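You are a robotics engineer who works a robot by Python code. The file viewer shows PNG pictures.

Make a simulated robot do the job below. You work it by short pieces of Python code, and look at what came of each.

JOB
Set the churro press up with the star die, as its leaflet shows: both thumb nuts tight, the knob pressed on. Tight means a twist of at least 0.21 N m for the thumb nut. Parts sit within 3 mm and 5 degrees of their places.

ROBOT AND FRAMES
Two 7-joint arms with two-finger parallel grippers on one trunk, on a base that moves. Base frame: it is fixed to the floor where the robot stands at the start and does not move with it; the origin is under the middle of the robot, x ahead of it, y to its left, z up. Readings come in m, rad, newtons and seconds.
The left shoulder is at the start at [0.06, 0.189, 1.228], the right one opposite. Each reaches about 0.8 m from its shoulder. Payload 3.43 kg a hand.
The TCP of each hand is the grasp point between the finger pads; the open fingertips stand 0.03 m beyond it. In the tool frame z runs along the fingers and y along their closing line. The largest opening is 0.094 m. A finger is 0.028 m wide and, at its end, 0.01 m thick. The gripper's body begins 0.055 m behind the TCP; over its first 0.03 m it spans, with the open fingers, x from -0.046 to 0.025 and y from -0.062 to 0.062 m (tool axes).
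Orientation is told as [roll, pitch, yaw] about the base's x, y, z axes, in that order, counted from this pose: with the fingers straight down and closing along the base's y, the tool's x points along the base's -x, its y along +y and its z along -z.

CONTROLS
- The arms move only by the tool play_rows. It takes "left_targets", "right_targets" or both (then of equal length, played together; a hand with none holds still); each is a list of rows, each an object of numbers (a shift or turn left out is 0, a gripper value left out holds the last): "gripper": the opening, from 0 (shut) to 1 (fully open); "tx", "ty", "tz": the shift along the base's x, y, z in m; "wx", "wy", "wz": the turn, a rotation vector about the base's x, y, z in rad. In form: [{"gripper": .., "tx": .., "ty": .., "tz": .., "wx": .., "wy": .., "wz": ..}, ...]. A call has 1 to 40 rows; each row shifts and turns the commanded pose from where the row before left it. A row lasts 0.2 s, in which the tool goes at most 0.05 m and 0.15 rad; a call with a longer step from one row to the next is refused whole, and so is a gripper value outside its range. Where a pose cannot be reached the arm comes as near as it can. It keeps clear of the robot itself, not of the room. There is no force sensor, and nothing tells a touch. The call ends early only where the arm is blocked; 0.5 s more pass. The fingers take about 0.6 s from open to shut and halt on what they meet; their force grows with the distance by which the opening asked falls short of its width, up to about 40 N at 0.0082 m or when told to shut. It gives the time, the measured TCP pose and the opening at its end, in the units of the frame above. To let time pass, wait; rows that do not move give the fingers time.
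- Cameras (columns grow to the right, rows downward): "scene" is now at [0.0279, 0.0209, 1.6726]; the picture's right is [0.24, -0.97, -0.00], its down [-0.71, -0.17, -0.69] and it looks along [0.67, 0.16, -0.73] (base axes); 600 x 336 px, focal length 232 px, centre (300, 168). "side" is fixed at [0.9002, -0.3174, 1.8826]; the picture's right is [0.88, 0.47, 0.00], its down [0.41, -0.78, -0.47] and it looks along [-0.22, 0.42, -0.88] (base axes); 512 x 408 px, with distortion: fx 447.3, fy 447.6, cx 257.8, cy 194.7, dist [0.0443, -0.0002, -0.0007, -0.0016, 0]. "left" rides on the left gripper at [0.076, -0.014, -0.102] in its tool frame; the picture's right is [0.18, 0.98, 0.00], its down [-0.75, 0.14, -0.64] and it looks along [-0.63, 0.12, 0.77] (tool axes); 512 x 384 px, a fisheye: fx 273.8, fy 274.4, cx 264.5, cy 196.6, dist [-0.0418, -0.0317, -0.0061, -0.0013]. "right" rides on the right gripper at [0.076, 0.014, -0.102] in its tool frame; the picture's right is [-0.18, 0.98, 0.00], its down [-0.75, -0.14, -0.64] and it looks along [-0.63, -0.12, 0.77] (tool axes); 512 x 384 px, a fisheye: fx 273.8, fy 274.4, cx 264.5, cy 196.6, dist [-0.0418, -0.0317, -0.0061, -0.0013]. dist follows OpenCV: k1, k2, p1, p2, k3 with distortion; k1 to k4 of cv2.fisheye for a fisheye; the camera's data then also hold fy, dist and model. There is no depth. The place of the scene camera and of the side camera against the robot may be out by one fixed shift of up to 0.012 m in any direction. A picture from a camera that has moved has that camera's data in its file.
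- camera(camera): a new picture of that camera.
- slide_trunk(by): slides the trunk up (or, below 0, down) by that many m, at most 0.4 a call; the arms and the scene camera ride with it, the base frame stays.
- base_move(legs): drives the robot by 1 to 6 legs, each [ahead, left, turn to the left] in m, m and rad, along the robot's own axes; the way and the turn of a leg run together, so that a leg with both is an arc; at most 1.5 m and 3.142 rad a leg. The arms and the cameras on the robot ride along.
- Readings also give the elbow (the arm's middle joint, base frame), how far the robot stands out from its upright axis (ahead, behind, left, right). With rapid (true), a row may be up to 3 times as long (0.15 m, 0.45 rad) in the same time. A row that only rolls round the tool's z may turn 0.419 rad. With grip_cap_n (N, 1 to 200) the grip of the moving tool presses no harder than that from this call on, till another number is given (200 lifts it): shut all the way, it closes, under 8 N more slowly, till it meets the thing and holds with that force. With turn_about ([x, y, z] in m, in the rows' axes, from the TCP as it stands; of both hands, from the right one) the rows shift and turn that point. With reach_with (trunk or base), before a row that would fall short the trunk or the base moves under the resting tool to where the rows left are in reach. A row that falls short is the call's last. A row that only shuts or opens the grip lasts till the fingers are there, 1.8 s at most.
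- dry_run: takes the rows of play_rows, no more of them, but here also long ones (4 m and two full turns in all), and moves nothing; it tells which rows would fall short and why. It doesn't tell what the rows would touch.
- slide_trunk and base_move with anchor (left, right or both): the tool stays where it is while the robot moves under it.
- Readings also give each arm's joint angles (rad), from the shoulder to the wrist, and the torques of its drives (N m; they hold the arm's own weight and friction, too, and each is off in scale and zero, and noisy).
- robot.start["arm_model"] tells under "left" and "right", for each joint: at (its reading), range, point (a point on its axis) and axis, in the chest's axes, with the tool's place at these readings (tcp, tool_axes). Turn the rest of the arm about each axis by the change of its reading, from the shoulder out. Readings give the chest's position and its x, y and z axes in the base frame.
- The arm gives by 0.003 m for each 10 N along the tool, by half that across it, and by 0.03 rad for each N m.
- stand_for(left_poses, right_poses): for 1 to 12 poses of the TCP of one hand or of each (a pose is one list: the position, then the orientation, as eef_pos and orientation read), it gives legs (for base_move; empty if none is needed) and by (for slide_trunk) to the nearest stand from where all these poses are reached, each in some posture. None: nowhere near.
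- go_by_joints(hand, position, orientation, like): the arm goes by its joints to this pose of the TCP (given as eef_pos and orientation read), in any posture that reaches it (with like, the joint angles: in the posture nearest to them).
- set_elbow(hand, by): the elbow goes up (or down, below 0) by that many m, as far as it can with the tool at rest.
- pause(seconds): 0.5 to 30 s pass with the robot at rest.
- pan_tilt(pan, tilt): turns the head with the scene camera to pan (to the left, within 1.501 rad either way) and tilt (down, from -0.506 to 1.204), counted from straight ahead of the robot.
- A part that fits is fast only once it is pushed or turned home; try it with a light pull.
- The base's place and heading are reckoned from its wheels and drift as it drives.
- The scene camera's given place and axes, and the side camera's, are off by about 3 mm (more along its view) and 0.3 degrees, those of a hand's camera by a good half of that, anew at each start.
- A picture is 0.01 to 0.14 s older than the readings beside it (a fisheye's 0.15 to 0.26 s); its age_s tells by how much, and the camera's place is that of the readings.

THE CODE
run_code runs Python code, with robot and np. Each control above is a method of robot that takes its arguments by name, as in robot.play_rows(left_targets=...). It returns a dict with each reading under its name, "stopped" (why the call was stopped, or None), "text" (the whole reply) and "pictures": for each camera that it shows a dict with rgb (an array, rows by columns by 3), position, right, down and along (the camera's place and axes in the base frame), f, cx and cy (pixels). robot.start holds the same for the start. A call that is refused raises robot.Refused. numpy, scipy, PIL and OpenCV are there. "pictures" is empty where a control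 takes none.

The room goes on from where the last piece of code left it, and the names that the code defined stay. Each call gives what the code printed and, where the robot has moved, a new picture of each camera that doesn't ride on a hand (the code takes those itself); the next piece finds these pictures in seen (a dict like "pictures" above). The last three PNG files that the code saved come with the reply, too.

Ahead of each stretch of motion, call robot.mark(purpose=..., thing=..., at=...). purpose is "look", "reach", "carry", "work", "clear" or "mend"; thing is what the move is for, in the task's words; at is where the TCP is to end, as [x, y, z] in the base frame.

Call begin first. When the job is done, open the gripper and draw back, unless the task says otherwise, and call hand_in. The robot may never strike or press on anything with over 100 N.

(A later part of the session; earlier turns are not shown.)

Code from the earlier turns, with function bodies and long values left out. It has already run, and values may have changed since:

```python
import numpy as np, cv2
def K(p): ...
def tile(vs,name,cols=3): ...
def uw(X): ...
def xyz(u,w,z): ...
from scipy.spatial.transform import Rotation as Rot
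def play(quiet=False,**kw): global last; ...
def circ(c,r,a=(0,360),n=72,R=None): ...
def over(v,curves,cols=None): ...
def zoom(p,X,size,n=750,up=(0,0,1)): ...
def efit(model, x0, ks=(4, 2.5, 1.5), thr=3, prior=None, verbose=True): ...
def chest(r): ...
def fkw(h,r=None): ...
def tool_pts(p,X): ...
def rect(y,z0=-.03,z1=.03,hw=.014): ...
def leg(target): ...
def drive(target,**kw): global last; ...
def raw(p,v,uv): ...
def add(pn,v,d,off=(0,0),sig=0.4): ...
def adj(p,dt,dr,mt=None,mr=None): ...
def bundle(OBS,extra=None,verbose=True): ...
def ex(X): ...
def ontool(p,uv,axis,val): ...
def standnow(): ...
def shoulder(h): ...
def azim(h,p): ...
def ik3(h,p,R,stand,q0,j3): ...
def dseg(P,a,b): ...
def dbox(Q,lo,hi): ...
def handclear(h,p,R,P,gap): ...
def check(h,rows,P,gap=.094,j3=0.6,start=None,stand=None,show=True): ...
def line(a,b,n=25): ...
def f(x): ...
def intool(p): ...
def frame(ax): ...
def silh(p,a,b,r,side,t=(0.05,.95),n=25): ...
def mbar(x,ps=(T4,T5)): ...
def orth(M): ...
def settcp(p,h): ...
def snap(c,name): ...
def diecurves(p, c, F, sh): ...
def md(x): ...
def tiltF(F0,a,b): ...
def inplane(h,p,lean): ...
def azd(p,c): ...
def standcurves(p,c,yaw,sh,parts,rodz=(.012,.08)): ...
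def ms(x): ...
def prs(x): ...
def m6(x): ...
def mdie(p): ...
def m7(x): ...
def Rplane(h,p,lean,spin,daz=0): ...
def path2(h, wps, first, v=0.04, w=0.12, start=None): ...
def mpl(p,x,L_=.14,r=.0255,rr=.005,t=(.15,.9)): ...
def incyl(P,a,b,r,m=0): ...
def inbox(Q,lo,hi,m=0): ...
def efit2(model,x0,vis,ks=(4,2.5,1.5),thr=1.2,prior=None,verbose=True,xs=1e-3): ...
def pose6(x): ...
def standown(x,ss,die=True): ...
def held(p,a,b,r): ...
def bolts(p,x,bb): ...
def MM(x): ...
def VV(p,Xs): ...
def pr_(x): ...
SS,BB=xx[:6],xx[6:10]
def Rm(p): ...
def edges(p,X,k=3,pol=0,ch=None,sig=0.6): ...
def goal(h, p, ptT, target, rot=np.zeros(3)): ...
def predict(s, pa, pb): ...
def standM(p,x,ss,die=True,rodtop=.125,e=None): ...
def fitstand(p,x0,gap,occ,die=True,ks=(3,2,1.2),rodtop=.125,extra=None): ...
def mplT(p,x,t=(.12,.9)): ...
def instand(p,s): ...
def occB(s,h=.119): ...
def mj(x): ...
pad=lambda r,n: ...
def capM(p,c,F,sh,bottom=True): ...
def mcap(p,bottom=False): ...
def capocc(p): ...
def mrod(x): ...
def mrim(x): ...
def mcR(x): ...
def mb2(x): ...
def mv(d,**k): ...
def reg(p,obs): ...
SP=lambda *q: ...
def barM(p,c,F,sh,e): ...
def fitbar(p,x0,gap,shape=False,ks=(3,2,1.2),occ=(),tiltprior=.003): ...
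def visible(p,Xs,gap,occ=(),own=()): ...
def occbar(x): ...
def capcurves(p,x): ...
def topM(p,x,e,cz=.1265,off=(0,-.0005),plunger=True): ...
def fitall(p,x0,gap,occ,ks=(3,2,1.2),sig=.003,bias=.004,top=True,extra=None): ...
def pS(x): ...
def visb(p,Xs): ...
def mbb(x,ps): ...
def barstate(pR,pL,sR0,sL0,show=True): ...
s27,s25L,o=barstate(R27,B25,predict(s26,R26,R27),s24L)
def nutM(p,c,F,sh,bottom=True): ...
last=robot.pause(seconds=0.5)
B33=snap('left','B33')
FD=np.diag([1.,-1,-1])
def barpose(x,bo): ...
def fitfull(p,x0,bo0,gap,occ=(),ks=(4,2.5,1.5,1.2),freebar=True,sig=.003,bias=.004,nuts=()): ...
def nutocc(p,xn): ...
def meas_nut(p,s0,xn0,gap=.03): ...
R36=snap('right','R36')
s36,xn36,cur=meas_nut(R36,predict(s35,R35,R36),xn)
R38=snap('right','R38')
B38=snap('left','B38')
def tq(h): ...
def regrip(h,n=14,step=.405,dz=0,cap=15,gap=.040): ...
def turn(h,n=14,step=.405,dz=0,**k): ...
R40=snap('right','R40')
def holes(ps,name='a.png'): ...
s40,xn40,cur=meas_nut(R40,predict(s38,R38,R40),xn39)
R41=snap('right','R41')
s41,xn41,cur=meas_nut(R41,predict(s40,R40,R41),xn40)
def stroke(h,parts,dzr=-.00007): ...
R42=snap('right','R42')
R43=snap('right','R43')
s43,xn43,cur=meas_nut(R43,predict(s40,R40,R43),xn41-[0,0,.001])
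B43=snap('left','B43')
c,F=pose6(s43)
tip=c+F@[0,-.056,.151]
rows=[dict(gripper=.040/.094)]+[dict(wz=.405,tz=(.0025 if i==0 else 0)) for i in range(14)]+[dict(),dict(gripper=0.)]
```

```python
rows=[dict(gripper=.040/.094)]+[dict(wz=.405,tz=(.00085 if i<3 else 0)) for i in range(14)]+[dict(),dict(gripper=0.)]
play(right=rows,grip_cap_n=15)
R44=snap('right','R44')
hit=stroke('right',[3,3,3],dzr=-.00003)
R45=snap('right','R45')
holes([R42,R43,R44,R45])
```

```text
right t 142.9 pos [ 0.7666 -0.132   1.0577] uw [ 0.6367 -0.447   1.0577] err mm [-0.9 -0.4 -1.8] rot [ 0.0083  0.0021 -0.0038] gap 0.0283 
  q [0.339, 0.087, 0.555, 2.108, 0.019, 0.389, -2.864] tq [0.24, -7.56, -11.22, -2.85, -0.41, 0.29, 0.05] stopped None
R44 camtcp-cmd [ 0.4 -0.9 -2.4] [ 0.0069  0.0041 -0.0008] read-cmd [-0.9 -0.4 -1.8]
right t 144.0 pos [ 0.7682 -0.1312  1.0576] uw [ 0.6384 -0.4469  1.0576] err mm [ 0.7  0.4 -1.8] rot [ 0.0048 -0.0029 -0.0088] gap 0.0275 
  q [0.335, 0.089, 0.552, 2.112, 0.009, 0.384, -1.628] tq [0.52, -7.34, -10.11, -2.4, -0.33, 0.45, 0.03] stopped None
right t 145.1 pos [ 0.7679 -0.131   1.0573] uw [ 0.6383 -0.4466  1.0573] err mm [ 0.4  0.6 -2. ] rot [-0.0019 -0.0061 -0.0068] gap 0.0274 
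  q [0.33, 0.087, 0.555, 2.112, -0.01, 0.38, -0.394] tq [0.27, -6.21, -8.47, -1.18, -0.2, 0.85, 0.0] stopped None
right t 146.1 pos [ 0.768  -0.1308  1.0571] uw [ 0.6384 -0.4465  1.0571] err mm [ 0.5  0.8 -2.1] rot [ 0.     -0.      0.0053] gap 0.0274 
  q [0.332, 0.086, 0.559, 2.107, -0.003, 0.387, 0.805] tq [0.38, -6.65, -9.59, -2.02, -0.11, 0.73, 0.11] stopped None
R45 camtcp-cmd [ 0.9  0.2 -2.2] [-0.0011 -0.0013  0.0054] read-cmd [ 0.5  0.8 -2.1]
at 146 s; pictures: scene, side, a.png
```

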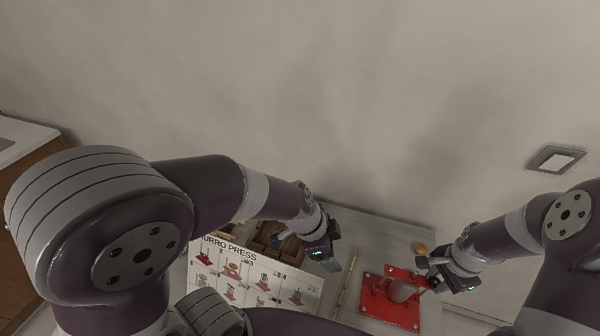

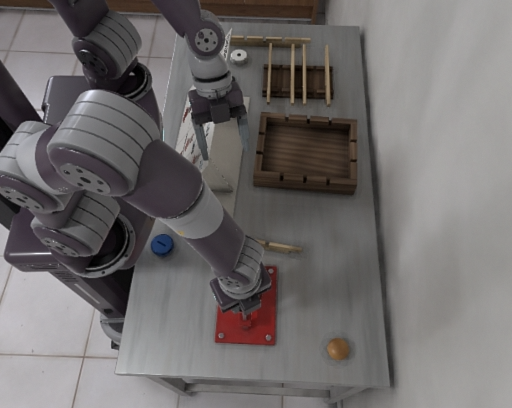

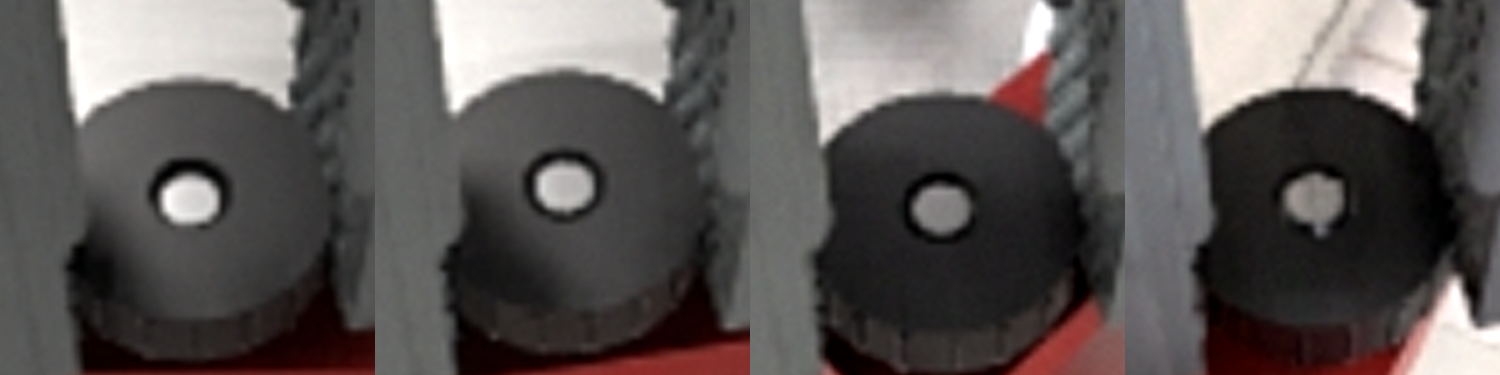

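```python
play(right=[dict(wz=-.2)])
R46=snap('right','R46')
print(tq('right'))
```

```text
right t 147.3 pos [ 0.7675 -0.1312  1.0577] uw [ 0.6378 -0.4466  1.0577] err mm [ 0.   0.4 -1.5] rot [-0.0015 -0.0014 -0.0017] gap 0.0274 
  q [0.332, 0.086, 0.56, 2.107, -0.003, 0.387, 1.011] tq [0.33, -6.6, -9.48, -1.8, -0.16, 0.7, 0.06] stopped None
R46 camtcp-cmd [ 0.   1.2 -2.8] [-0.0015 -0.0022 -0.0014] read-cmd [ 0.   0.4 -1.5]
0.06
at 147 s; pictures: scene, side
```

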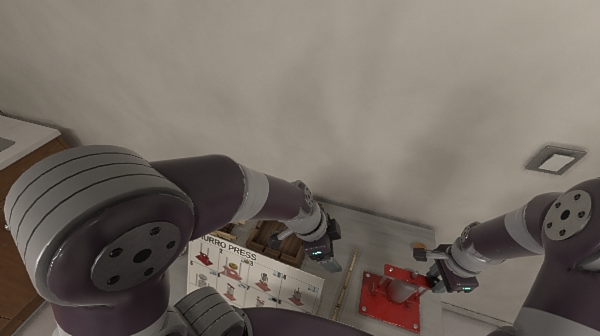

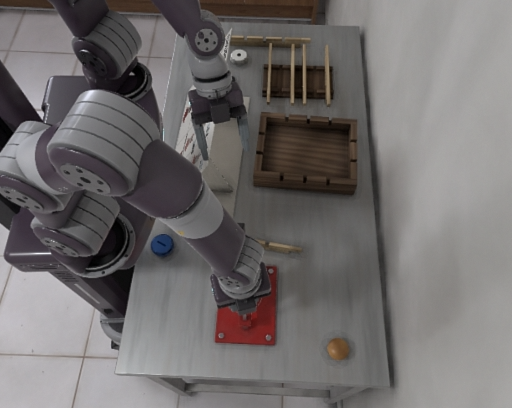

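```python
for k in range(2):
    play(right=[dict(wz=-.4,tz=-.00003)]*2+([dict(wz=-.2)] if k==0 else []))
    if abs(tq('right'))>.17: break
R47=snap('right','R47')
holes([R43,R45,R46,R47])
```

```text
right t 149.0 pos [ 0.7679 -0.1311  1.0575] uw [ 0.6382 -0.4467  1.0575] err mm [ 0.4  0.5 -1.7] rot [-0.0005  0.0022 -0.0038] gap 0.0274 
  q [0.33, 0.087, 0.562, 2.103, -0.002, 0.391, 2.011] tq [-0.05, -8.72, -13.04, -3.79, -0.15, 0.18, 0.08] stopped None
right t 149.9 pos [ 0.768  -0.1313  1.0574] uw [ 0.6382 -0.4469  1.0574] err mm [ 0.5  0.3 -1.7] rot [ 0.0016  0.0032 -0.0008] gap 0.0274 
  q [0.335, 0.086, 0.562, 2.103, 0.009, 0.391, 2.793] tq [0.43, -9.01, -13.64, -4.08, -0.26, 0.35, 0.08] stopped None
R47 camtcp-cmd [ 0.8 -0.3 -3. ] [0.0017 0.0051 0.0009] read-cmd [ 0.5  0.3 -1.7]
at 150 s; pictures: scene, side, a.png
```

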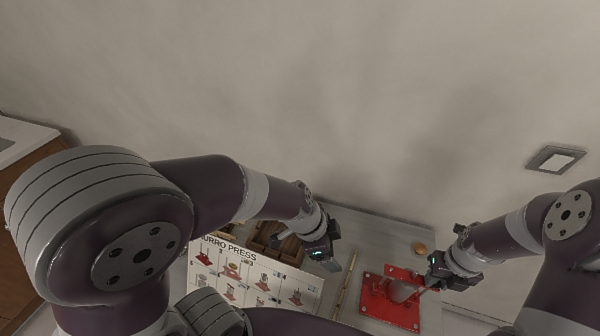

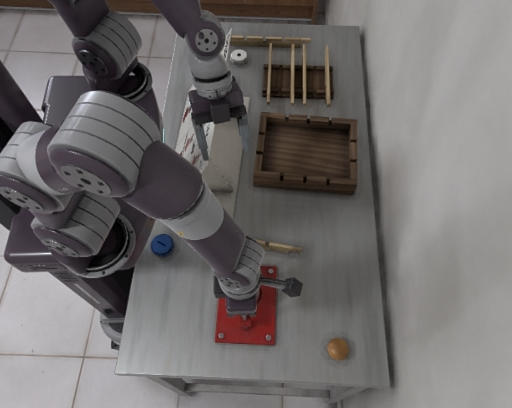

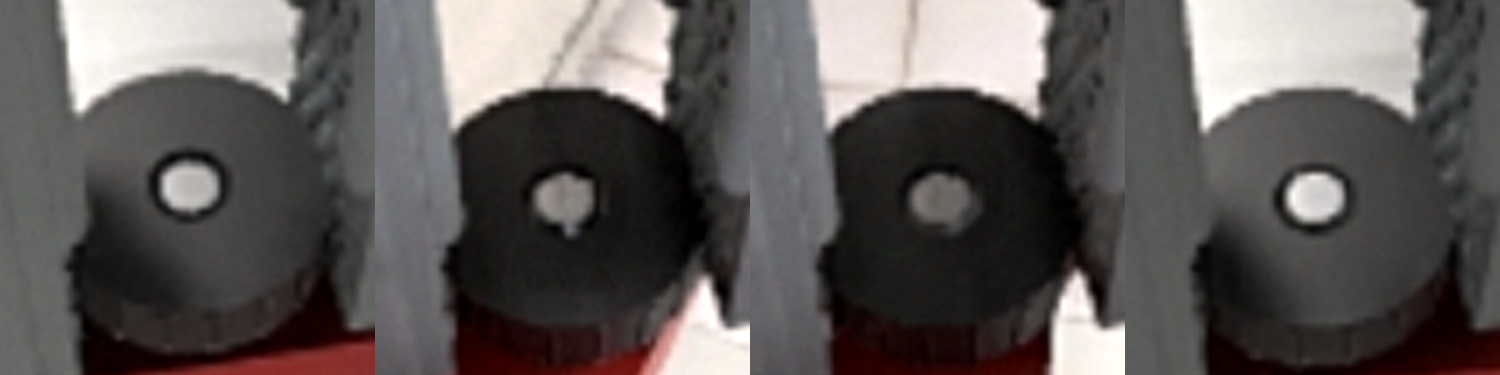

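```python
def tipfit(p,xn0,d0):
    q=intool(p)
    x=efit(lambda x:[nutM(q,np.r_[x[:2],xn0[2]],FD,[x[2],.0042,.009])[i] for i in (0,2)],np.r_[xn0[:2],.0151],ks=(3,2,1),thr=2,verbose=False)
    c=np.r_[x[:2],xn0[2]]
    e=FD.T@(q['position']-c); a=np.degrees(np.arctan2(e[1],e[0]))
    y=efit(lambda y:[(q,circ(c+[0,0,y[0]],.0031,(a+180-70,a+180+70),16,FD),0)],[d0],ks=(1,.8),thr=2,verbose=False)
    # bright centroid
    v=zoom(q,c,.012,120,up=(0,0,-1)); im=v['rgb'].astype(float).mean(2); col=im[:,50:70].mean(1)
    hi=col.max(); lo=col.min(); idx=np.where(col>(hi+lo)/2)[0]
    return c,x[2],y[0],(idx.min()-60)*.1,(idx.max()-60)*.1,v
vs=[]
for n,p,d0 in [('38',R38,.005),('40',R40,.004),('41',R41,.0025),('42',R42,.0012),('43',R43,0),('44',R44,0),('47',R47,-.001)]:
    c,r,d,t,b,v=tipfit(p,np.array([.0,-.001,.0195]),d0); print(n,c,round(r,4),'depth',round(d*1e3,2),'top/bottom mm',round(t,1),round(b,1)); vs.append(zoom(intool(p),c,.014,300,up=(0,0,-1)))
tile(vs,'a.png',4)
vs=[]
for p in (R44,R45,R46,R47):
    v=zoom(intool(p),np.array([.014,0,.0245]),.032,700,up=(0,0,-1)); v=dict(v); im=v['rgb'].astype(float)[230:470]; lo,hi=np.percentile(im[80:160,200:500],1),np.percentile(im[80:160,200:500],99); v['rgb']=np.clip((im-lo)/(hi-lo)*200+20,0,255).astype(np.uint8); vs.append(v)
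tile(vs,'b.png',1)
```

```text
38 [-0.0001 -0.001   0.0195] 0.0153 depth 4.57 top/bottom mm -6.0 5.9
40 [ 0.0002 -0.0013  0.0195] 0.0154 depth 3.53 top/bottom mm -0.5 4.1
41 [ 0.0002 -0.0012  0.0195] 0.0153 depth 2.27 top/bottom mm -1.2 4.0
42 [ 0.0004 -0.0012  0.0195] 0.0153 depth 1.14 top/bottom mm -1.9 3.2
43 [-0.0006 -0.0012  0.0195] 0.0154 depth 0.1 top/bottom mm -2.4 2.6
44 [ 0.0022 -0.0011  0.0195] 0.0151 depth 0.45 top/bottom mm -2.3 2.6
47 [ 0.0013 -0.0009  0.0195] 0.015 depth -0.75 top/bottom mm -2.9 2.1
at 150 s; pictures: a.png, b.png
```

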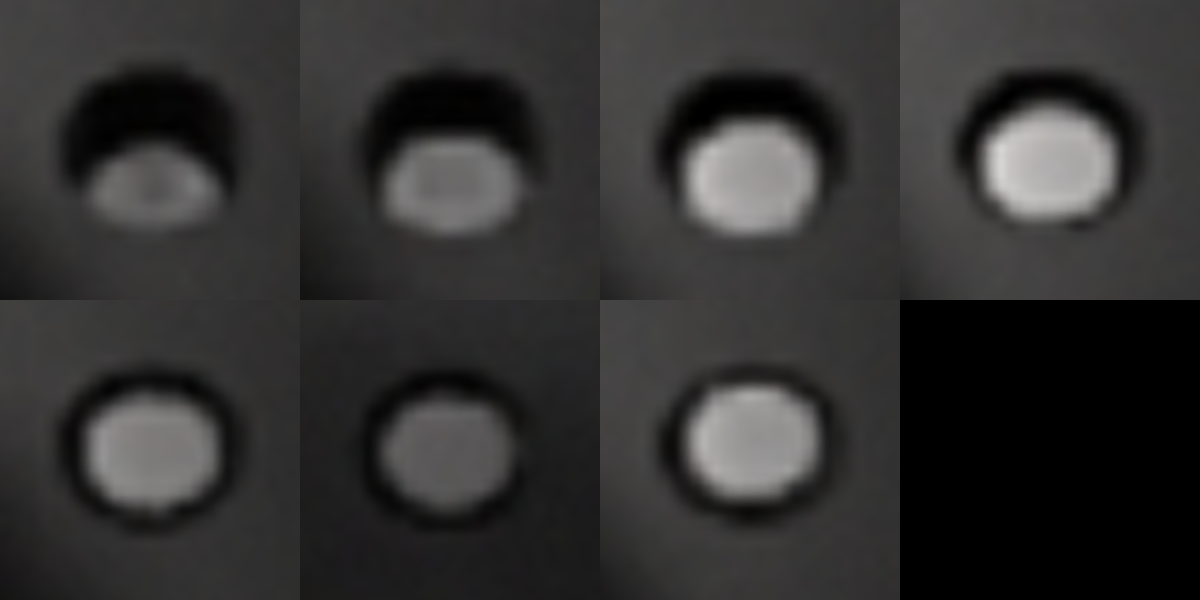

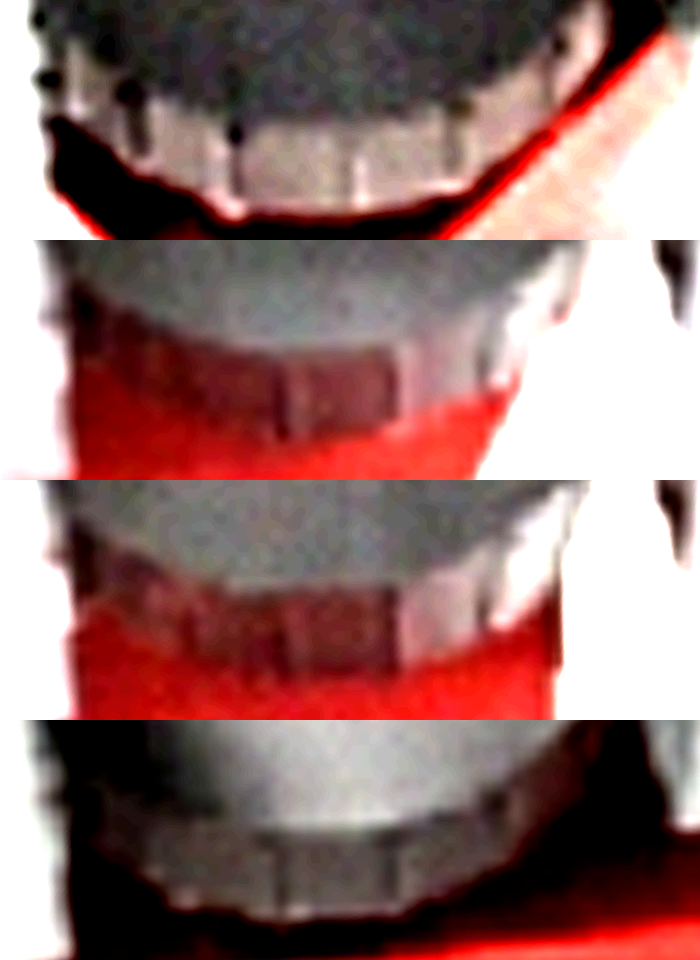

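```python
rows=[dict(gripper=.040/.094)]+[dict(wz=.405,tz=(.0005 if i<1 else 0)) for i in range(14)]+[dict(),dict(gripper=0.)]
play(right=rows,grip_cap_n=15)
PS=[]
for n in [4,3,3,2,2]:
    play(right=[dict(wz=-.405,tz=-.00003)]*n); PS.append(snap('right','R48_%d'%len(PS)))
    if abs(tq('right'))>.17 or last['stopped']: break
def knurl(ps,name='b.png',z=.0245):
    vs=[]
    for p in ps:
        v=zoom(intool(p),np.array([.014,0,z]),.032,700,up=(0,0,-1)); v=dict(v); im=v['rgb'].astype(float)[230:470]; lo,hi=np.percentile(im[80:160,200:500],1),np.percentile(im[80:160,200:500],99); v['rgb']=np.clip((im-lo)/(hi-lo)*200+20,0,255).astype(np.uint8); vs.append(v)
    tile(vs,name,1)
holes(PS); knurl(PS)
```

```text
right t 155.4 pos [ 0.7666 -0.1319  1.0585] uw [ 0.6367 -0.4469  1.0585] err mm [-0.9 -0.3 -1.1] rot [ 0.0025 -0.0052 -0.0057] gap 0.0288 
  q [0.333, 0.072, 0.569, 2.105, 0.007, 0.391, -2.869] tq [-0.5, -6.38, -10.62, -3.18, -0.23, 0.41, 0.02] stopped None
right t 156.7 pos [ 0.7678 -0.1304  1.0591] uw [ 0.6384 -0.446   1.0591] err mm [ 0.3  1.2 -0.4] rot [-0.0007 -0.005  -0.0017] gap 0.0273 
  q [0.326, 0.073, 0.569, 2.103, -0.005, 0.391, -1.234] tq [0.31, -6.56, -9.89, -1.92, 0.06, 0.7, 0.04] stopped None
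R48_0 camtcp-cmd [ 1.   1.8 -0. ] [ 0.0019 -0.0043 -0.0004] read-cmd [ 0.3  1.2 -0.4]
right t 157.7 pos [ 0.7687 -0.1302  1.0591] uw [ 0.6393 -0.4462  1.0591] err mm [ 1.2  1.4 -0.3] rot [-0.004  -0.005   0.0002] gap 0.0273 
  q [0.328, 0.072, 0.572, 2.1, -0.012, 0.391, -0.016] tq [-0.32, -5.97, -8.55, -1.06, -0.03, 1.1, 0.12] stopped None
R48_1 camtcp-cmd [ 1.   0.1 -0.5] [-0.0017 -0.0072  0.0007] read-cmd [ 1.2  1.4 -0.3]
right t 158.7 pos [ 0.768  -0.1327  1.0579] uw [ 0.6376 -0.4482  1.0579] err mm [ 0.5 -1.1 -1.4] rot [-0.0022 -0.0003  0.0032] gap 0.0273 
  q [0.33, 0.072, 0.574, 2.096, -0.009, 0.398, 1.19] tq [-1.57, -6.74, -8.5, -1.07, 0.73, 0.87, 0.17] stopped None
R48_2 camtcp-cmd [ 2.1 -0.7 -0.8] [-0.0037 -0.0006  0.0027] read-cmd [ 0.5 -1.1 -1.4]
right t 159.6 pos [ 0.767  -0.1331  1.0587] uw [ 0.6365 -0.4481  1.0587] err mm [-0.5 -1.5 -0.6] rot [-0.0066  0.0026  0.0002] gap 0.0273 
  q [0.326, 0.075, 0.574, 2.093, -0.016, 0.403, 2.012] tq [-1.98, -6.91, -11.46, -3.68, 0.89, -0.17, 0.13] stopped None
R48_3 camtcp-cmd [ 1.8 -0.8 -1.9] [-0.0077  0.0029  0.0017] read-cmd [-0.5 -1.5 -0.6]
right t 160.5 pos [ 0.7667 -0.1329  1.0581] uw [ 0.6364 -0.4478  1.0581] err mm [-0.8 -1.3 -1.1] rot [-0.0029  0.003   0.0033] gap 0.0273 
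  q [0.328, 0.073, 0.576, 2.094, -0.007, 0.403, 2.812] tq [-1.14, -7.39, -12.91, -4.65, 0.51, -0.15, 0.16] stopped None
R48_4 camtcp-cmd [0.8 0.1 0.3] [-0.0041  0.0062  0.0021] read-cmd [-0.8 -1.3 -1.1]
at 160 s; pictures: scene, side, a.png, b.png
```

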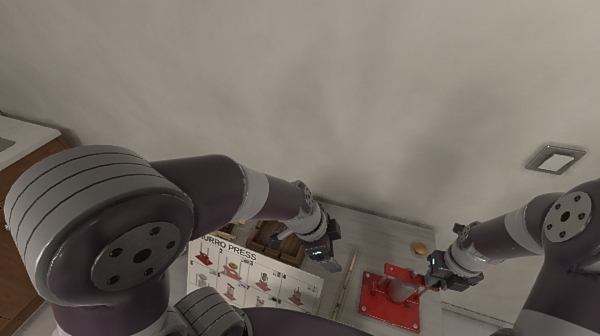

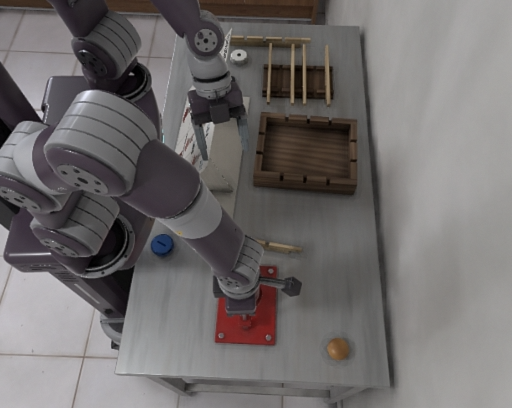

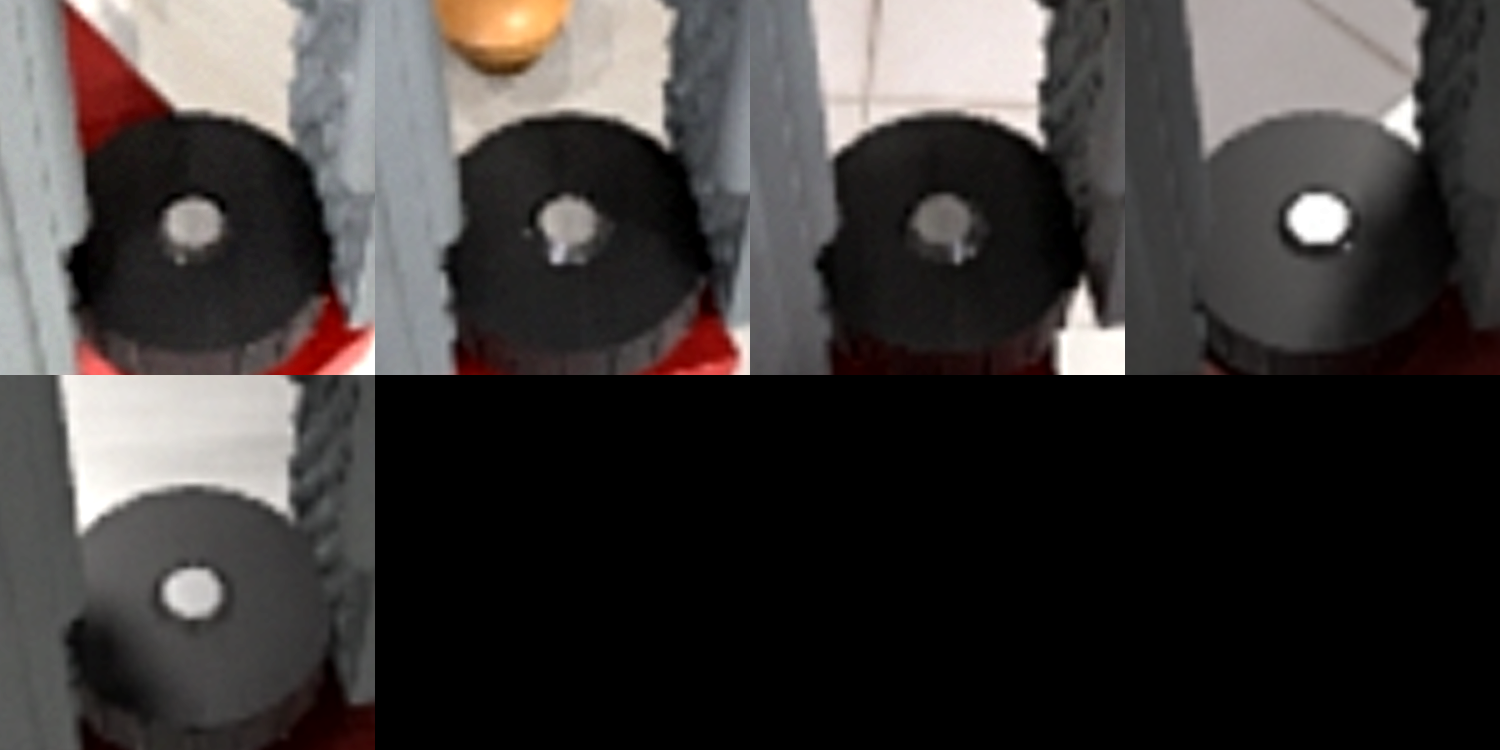

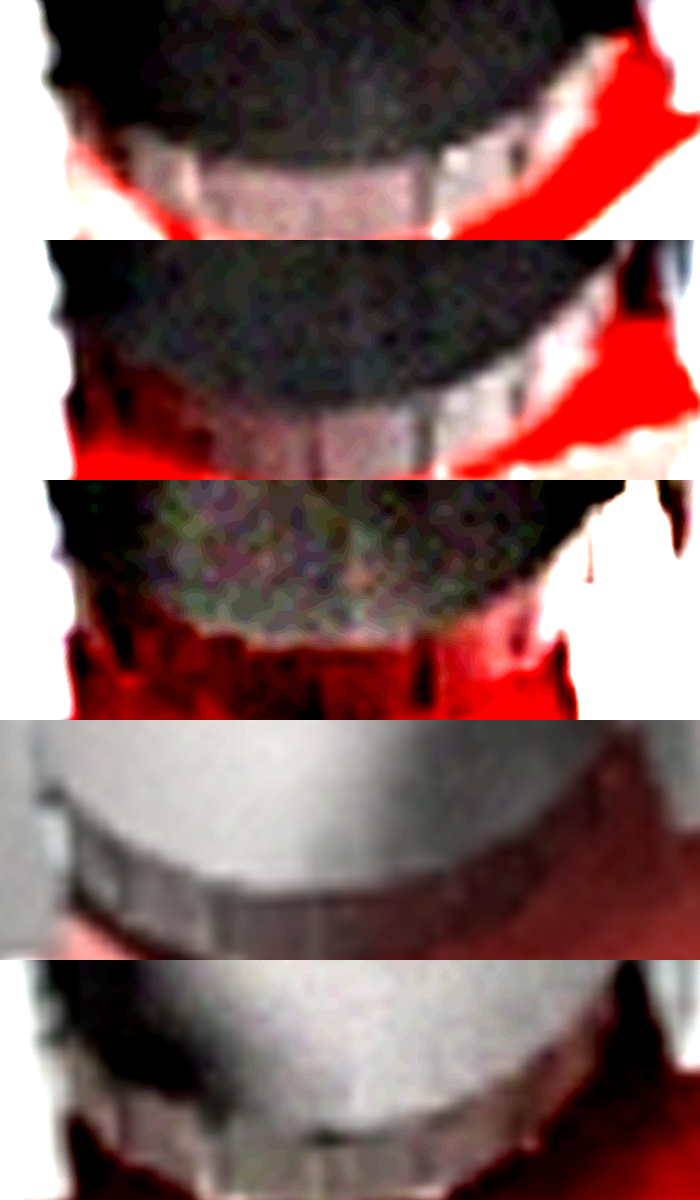

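```python
r=robot.camera(camera='right'); print([k for k in r.keys()])
T=[]
for i in range(4):
    r=robot.camera(camera='right')
    if 'right_joint torques' in r: T.append(r['right_joint torques'])
print(np.array(T))
c,rr,d,t,b,v=tipfit(PS[-1],np.array([0,-.001,.0215]),-.0018); print(c,rr,d,t,b)
s48,xn48,cur=meas_nut(r['pictures']['right'] if False else PS[-1],predict(s40,R40,PS[-1]),np.array([.001,-.001,.0215]))
```

```text
['stopped', 'text', 'taken', 'pictures']
[]
[-0.     -0.0015  0.0215] 0.013927217671510745 0.0006735797572963555 -0.6000000000000001 4.4
fit [ 0.0004 -0.0009  0.023 ] rms px 0.6 n 34 sd mm [0.68 0.21 1.07]
rms 0.48 med 0.24 n 390
stand [ 0.6445 -0.3901  0.8894] [-0.0043 -0.0092  0.0092] bar [ 0.     -0.0006 -0.0009  0.1384] top [ 0.6435 -0.389   1.0394]
rms 0.5 med 0.27 n 395
stand [ 0.6444 -0.3901  0.8894] [-0.0045 -0.0089  0.0092] bar [ 0.     -0.0006 -0.0009  0.1384] top [ 0.6435 -0.3889  1.0394]
nut top in stand [-0.0055 -0.0574  0.1466] tcp in stand [-0.0055 -0.0585  0.1697]
at 160 s; pictures: none, as the robot has not moved
```

```python
rows=[dict(gripper=.040/.094)]+[dict(wz=.405,tz=(-.0008 if i==12 else 0)) for i in range(14)]+[dict(),dict(gripper=0.)]
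play(right=rows,grip_cap_n=25)
PS=[snap('right','R49')]
for n in [2,2,2]:
    play(right=[dict(wz=-.405,tz=-.00003)]*n); PS.append(snap('right','R49_%d'%len(PS)))
    if abs(tq('right'))>.25 or last['stopped']: break
holes(PS); knurl(PS,z=.0275)
```

```text
right t 164.9 pos [ 0.7673 -0.132   1.0585] uw [ 0.6373 -0.4473  1.0585] err mm [-0.2 -0.4  0.1] rot [ 0.0041  0.0006 -0.0008] gap 0.0282 
  q [0.337, 0.072, 0.574, 2.096, 0.012, 0.396, -2.882] tq [-0.19, -6.98, -10.0, -2.24, -0.1, 0.33, -0.06] stopped None
R49 camtcp-cmd [ 1.9 -0.2 -0.3] [ 0.0042  0.0006 -0.0006] read-cmd [-0.2 -0.4  0.1]
right t 166.1 pos [ 0.7671 -0.1319  1.0584] uw [ 0.6372 -0.4471  1.0584] err mm [-0.4 -0.3  0.1] rot [ 0.0047 -0.0027  0.0022] gap 0.0287 
  q [0.337, 0.073, 0.572, 2.1, 0.012, 0.393, -2.077] tq [0.58, -7.58, -10.9, -3.23, 0.2, 0.03, 0.26] stopped None
R49_1 camtcp-cmd [0.2 0.1 0.2] [ 0.0057 -0.003   0.0049] read-cmd [-0.4 -0.3  0.1]
at 166 s; pictures: scene, side, a.png, b.png
```

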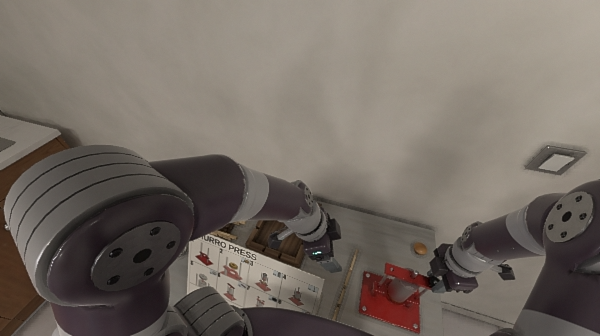

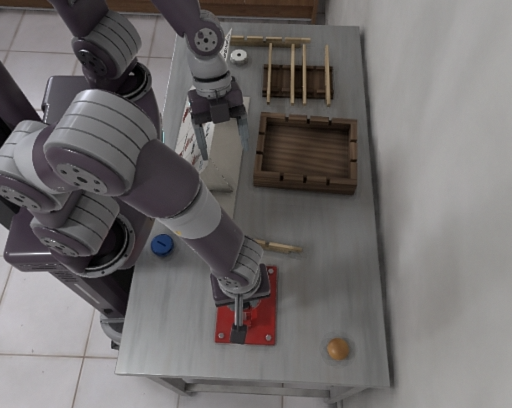

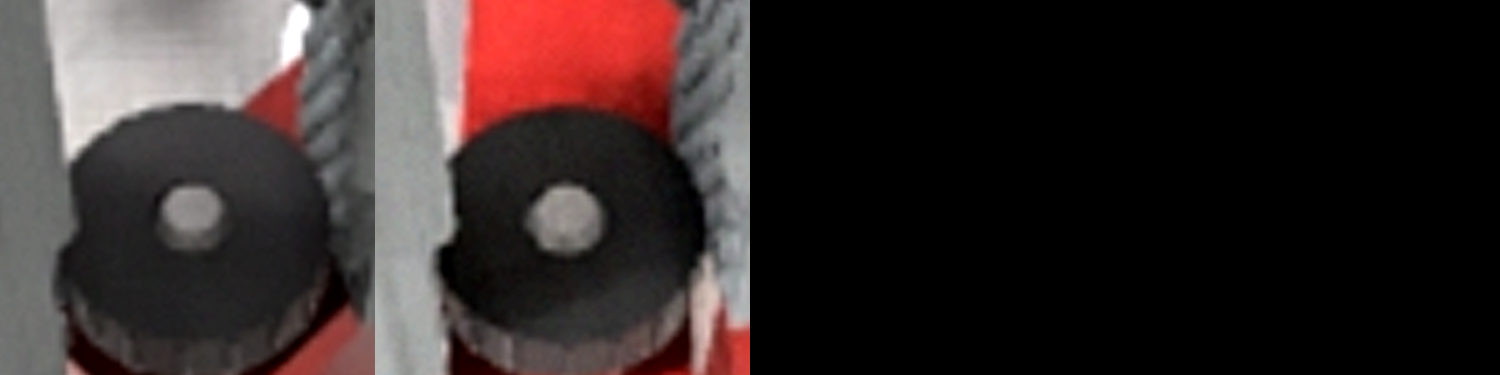

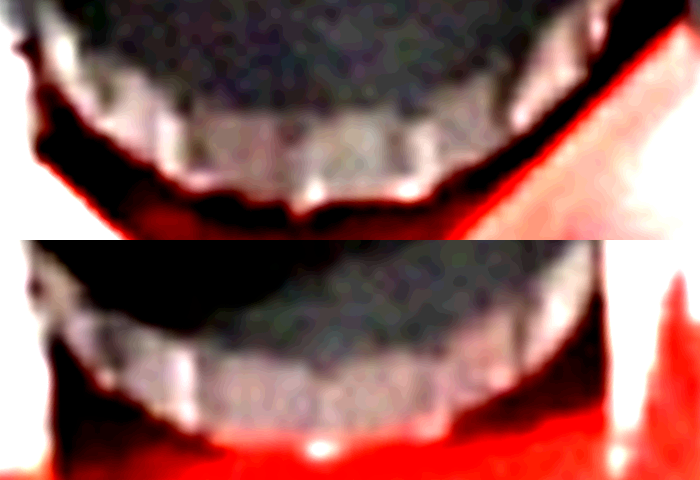

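```python
for n in [1,1]:
    play(right=[dict(wz=-.4)]*n); PS.append(snap('right','R49_%d'%len(PS)))
    if abs(tq('right'))>.4 or last['stopped']: break
holes(PS); knurl(PS,z=.0275)
```

```text
right t 166.9 pos [ 0.7666 -0.1299  1.058 ] uw [ 0.6376 -0.4451  1.058 ] err mm [-0.9  1.7 -0.3] rot [-0.0004 -0.0022 -0.0027] gap 0.0273 
  q [0.33, 0.073, 0.572, 2.101, -0.002, 0.391, -1.649] tq [0.08, -6.17, -9.75, -2.07, -0.33, 0.7, -0.01] stopped None
R49_2 camtcp-cmd [ 1.3  0.8 -0.2] [ 0.0004 -0.0028 -0.0017] read-cmd [-0.9  1.7 -0.3]
right t 167.6 pos [ 0.7667 -0.1304  1.058 ] uw [ 0.6374 -0.4455  1.058 ] err mm [-0.8  1.2 -0.3] rot [ 0.0001 -0.0071  0.0052] gap 0.0288 
  q [0.33, 0.072, 0.574, 2.101, -0.005, 0.387, -1.255] tq [0.16, -6.24, -8.78, -1.5, 0.2, 0.58, 0.44] stopped None
R49_3 camtcp-cmd [ 1.7 -0.  -0. ] [ 0.002  -0.0074  0.0054] read-cmd [-0.8  1.2 -0.3]
at 168 s; pictures: scene, side, a.png, b.png
```

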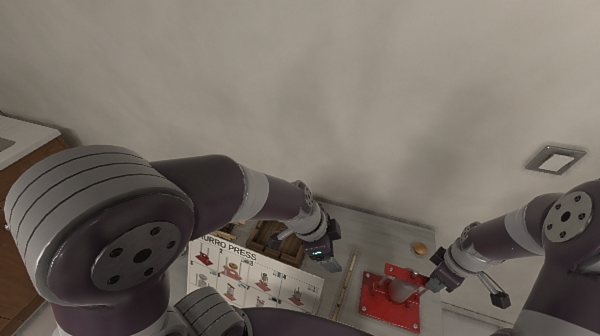

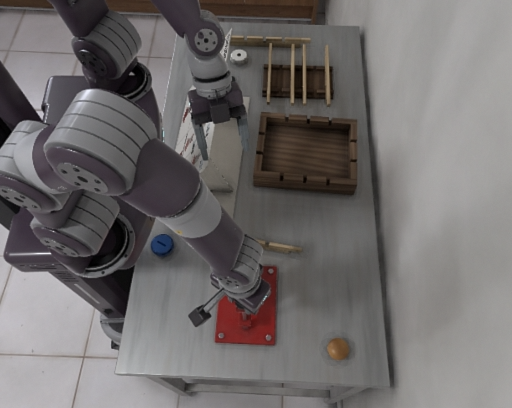

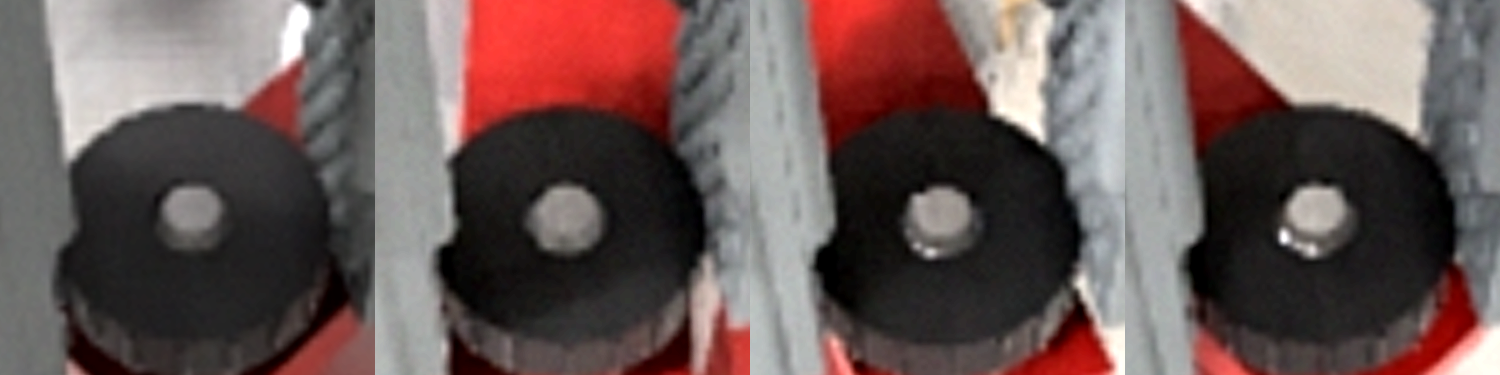

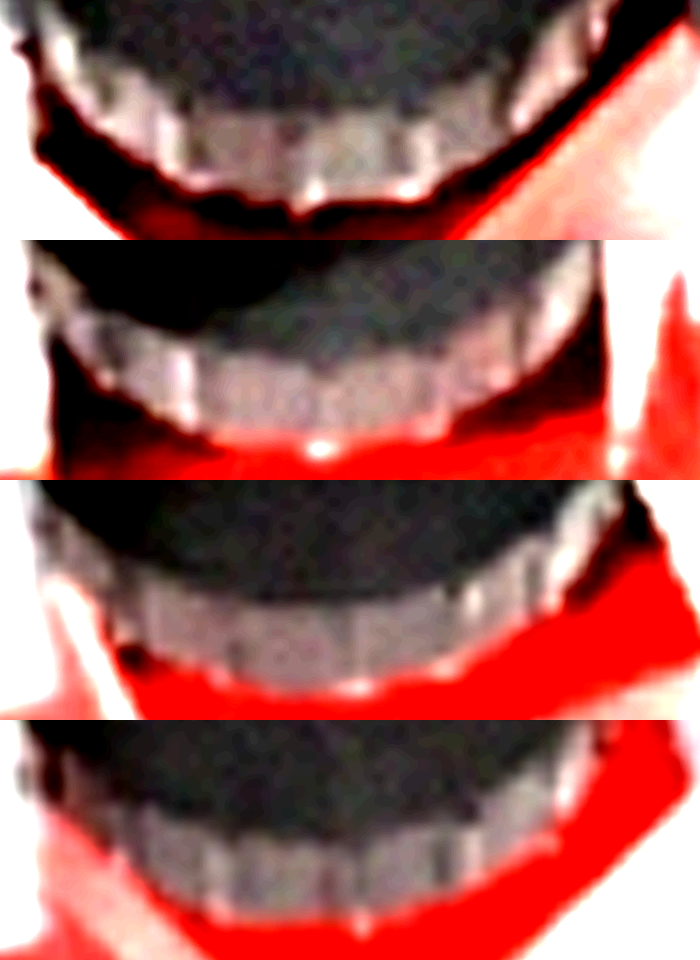

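```python
T=[]
for i in range(2):
    last=robot.pause(seconds=.5); T.append(tq('right'))
print(T,last['right_finger_gap'])
R50=snap('right','R50')
s50,xn50,cur=meas_nut(R50,predict(s36,R36,R50),np.array([.0008,-.001,.0225]))
c,F=pose6(s50); tip=c+F@[0,-.056,.151]
tile([over(zoom(R50,tip,.07,750),cur,[0]*len(cur)),over(zoom(R50,c+[0,0,.1],.25,750),cur,[0]*len(cur))],'a.png',2)
```

```text
[0.32, 0.33] 0.0288
R50 camtcp-cmd [ 1.8 -0.  -0. ] [ 0.0025 -0.0055  0.0035] read-cmd [-0.8  1.2 -0.3]
fit [ 0.0015 -0.001   0.0225] rms px 0.33 n 74 sd mm [0.17 0.07 0.27]
rms 0.47 med 0.24 n 308
stand [ 0.6388 -0.3941  0.8876] [-0.0127 -0.0032  0.0088] bar [ 0.     -0.0006 -0.0009  0.1384] top [ 0.6392 -0.3921  1.0376]
rms 0.5 med 0.27 n 311
stand [ 0.6388 -0.3941  0.8876] [-0.0123 -0.0035  0.0085] bar [ 0.     -0.0006 -0.0009  0.1384] top [ 0.6391 -0.3922  1.0376]
nut top in stand [-0.0003 -0.0574  0.1475] tcp in stand [-0.0005 -0.0559  0.17  ]
at 169 s; pictures: scene, side, a.png
```

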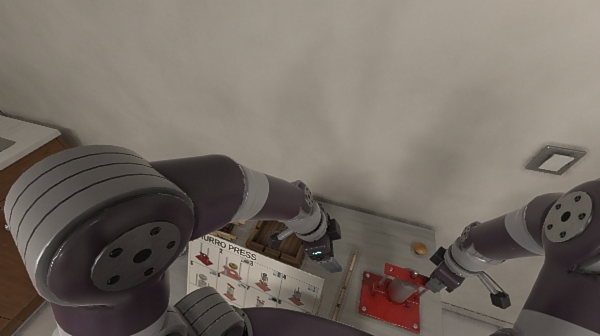

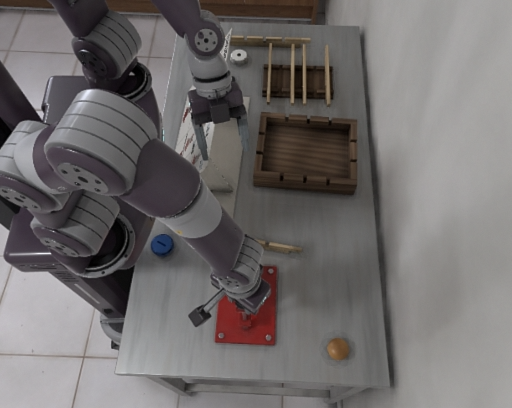

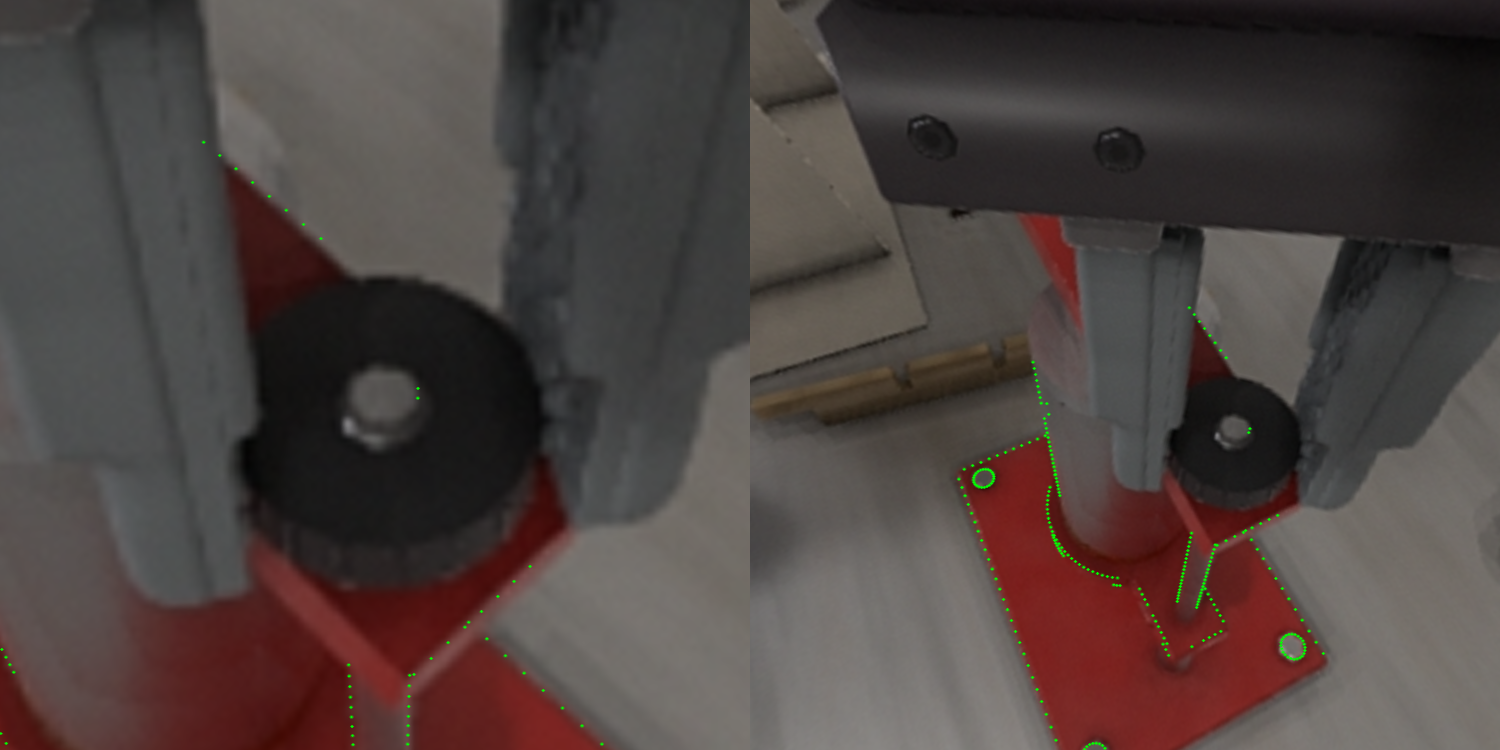

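```python
B50=snap('left','B50')
tile([zoom(B,xyz(.638,-.385,1.025),.19,750) for B in (B33,B50)],'a.png',2)
tile([zoom(B,xyz(.638,-.335,1.025),.07,500) for B in (B33,B43,B50)],'b.png',3)
```

```text
B50 camtcp-cmd [-0.7  0.3  0.9] [-0.0026 -0.0021  0.0009] read-cmd [-1.5  0.6  0. ]
at 169 s; pictures: a.png, b.png
```

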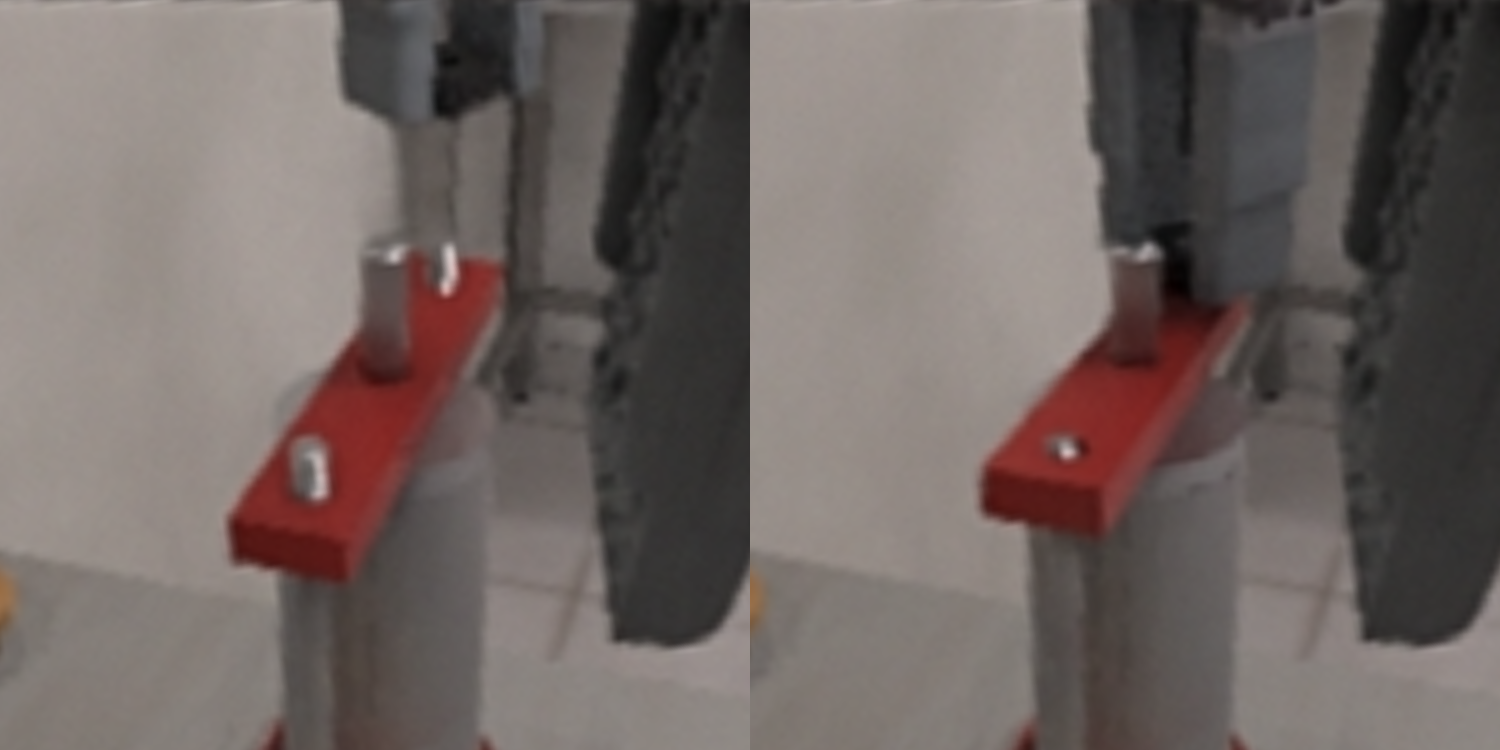

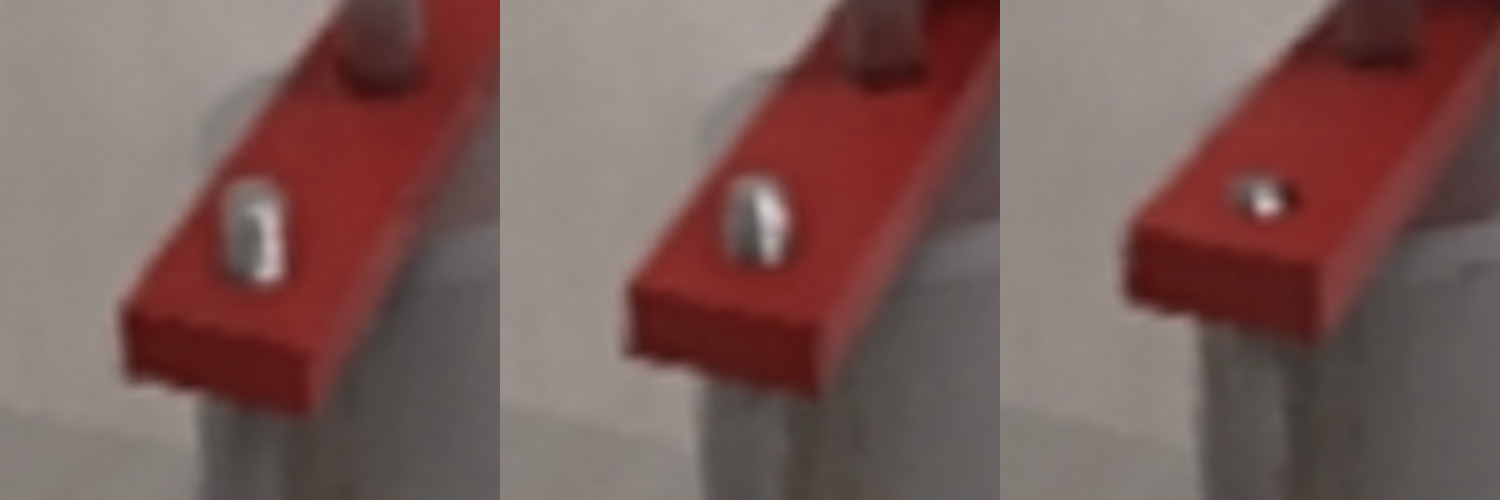

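```python
def barlift(p,s,th0,show=True):
    c,F=pose6(s); e=F.T@(p['position']-c)
    def bp(y):
        Q=Rot.from_euler('x',y[0]).as_matrix()@Rot.from_euler('z',y[3]).as_matrix(); piv=np.array([0,-.029,.1265])
        return c+F@(piv+Q@(np.array([y[1],y[2],.1385])-piv)),F@Q
    def mdl(y):
        cc,FF=bp(y); T=lambda Q:cc+np.asarray(Q,float)@FF.T
        o=[line([-.011,.072,0],[.011,.072,0],10),line([-.011,.072,-.012],[.011,.072,-.012],10),line([.014,.01,0],[.014,.069,0],20),line([-.014,-.01,0],[-.014,.069,0],24),line([-.014,.035,-.012],[-.014,.069,-.012],12)]
        return [(p,T(a),0) for a in o]
    y=efit(mdl,[th0,0,-.0006,0],ks=(3,2,1.2),thr=2,prior=lambda y:np.r_[np.repeat(y[1]/.0005*.3,2),np.repeat((y[2]+.0006)/.0005*.3,4),y[3]/.01*.3])
    print('tilt',round(y[0],4),'lift at left rod mm',round(y[0]*85,1))
    return y,over(zoom(p,c+F@[0,.04,.14],.11,500),[m[1] for m in mdl(y)],[0]*5)
sB=s25L.copy()
for it in range(2): sB,boB,cur=fitfull(B33,sB,np.array([0,-.0006,0,.1385]),.072,ks=(4,2.5,1.2))
vs=[]
def standonly(p,s0,gap):
    c,F=pose6(s0); e=F.T@(p['position']-c); b=p['tcp'][1][:,1]*.004
    def own(P):
        Q=(P-c)@F; r=np.hypot(Q[...,0],Q[...,1]); z=Q[...,2]
        return ((r<.027)&(z>0)&(z<.125))|((r<.0052)&(z>0)&(z<.174))|inbox(Q,[-.016,-.074,.124],[.016,.074,.153])
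    def mdl(x):
        cc,FF=pose6(x); T=lambda Q:cc+np.asarray(Q,float)@FF.T
        o=standM(p,x,SS,False,.12,e)+bolts(p,x,BB)
        for sd in (1,-1):
            o.append((p,silh(p,T([0,0,.02]),T([0,0,.115]),.029,sd,(0,1),30),0))
            o.append((p,silh(p,T([0,-.0005,.155]),T([0,-.0005,.170]),.006,sd,(0,1),12),0))
        return o
    x,cur=efit2(mdl,s0,lambda p_,Xs:visible(p_,Xs,gap,(),[standown(s0,SS,False),own]),ks=(2.5,1.5,1.2),prior=lambda x:np.repeat((x[3:6]-s0[3:6])/.001*.3,8))
    return x
for B,t0 in ((B33,0),(B38,0),(B43,.03),(B50,.125)):
    s=standonly(B,sB,.072); print(uw(s[:3])); y,v=barlift(B,s,t0); vs.append(v)
tile(vs,'a.png',2)
```

```text
rms 0.51 med 0.19 n 510
stand [ 0.6373 -0.3885  0.8846] [0.0047 0.0021 0.0085] bar [-0.0002 -0.0006 -0.0025  0.1385] top [ 0.6373 -0.3893  1.0346]
rms 0.51 med 0.19 n 512
stand [ 0.6373 -0.3885  0.8847] [0.0046 0.002  0.0084] bar [-0.0002 -0.0006 -0.0024  0.1385] top [ 0.6373 -0.3893  1.0347]
rms 0.38 med 0.2 n 357
[ 0.6374 -0.3887  0.8845]
fit [-0.0006  0.0001 -0.0007  0.0011] rms px 0.21 n 79 sd mm [1.55 0.14 0.18 2.13]
tilt -0.0006 lift at left rod mm -0.0
rms 0.4 med 0.2 n 368
[ 0.6363 -0.3875  0.8857]
fit [ 0.      0.0004 -0.0007  0.0021] rms px 0.21 n 81 sd mm [1.55 0.14 0.17 2.13]
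tilt 0.0 lift at left rod mm 0.0
rms 0.39 med 0.19 n 370
[ 0.6364 -0.388   0.8853]
fit [ 0.0336  0.0004 -0.0007  0.0073] rms px 0.2 n 82 sd mm [1.38 0.14 0.17 2.03]
tilt 0.0336 lift at left rod mm 2.9
rms 0.35 med 0.19 n 353
[ 0.6365 -0.3878  0.8854]
fit [ 0.1196  0.0005 -0.0006  0.0047] rms px 0.21 n 82 sd mm [1.2  0.14 0.17 2.18]
tilt 0.1196 lift at left rod mm 10.2
at 169 s; pictures: a.png
```

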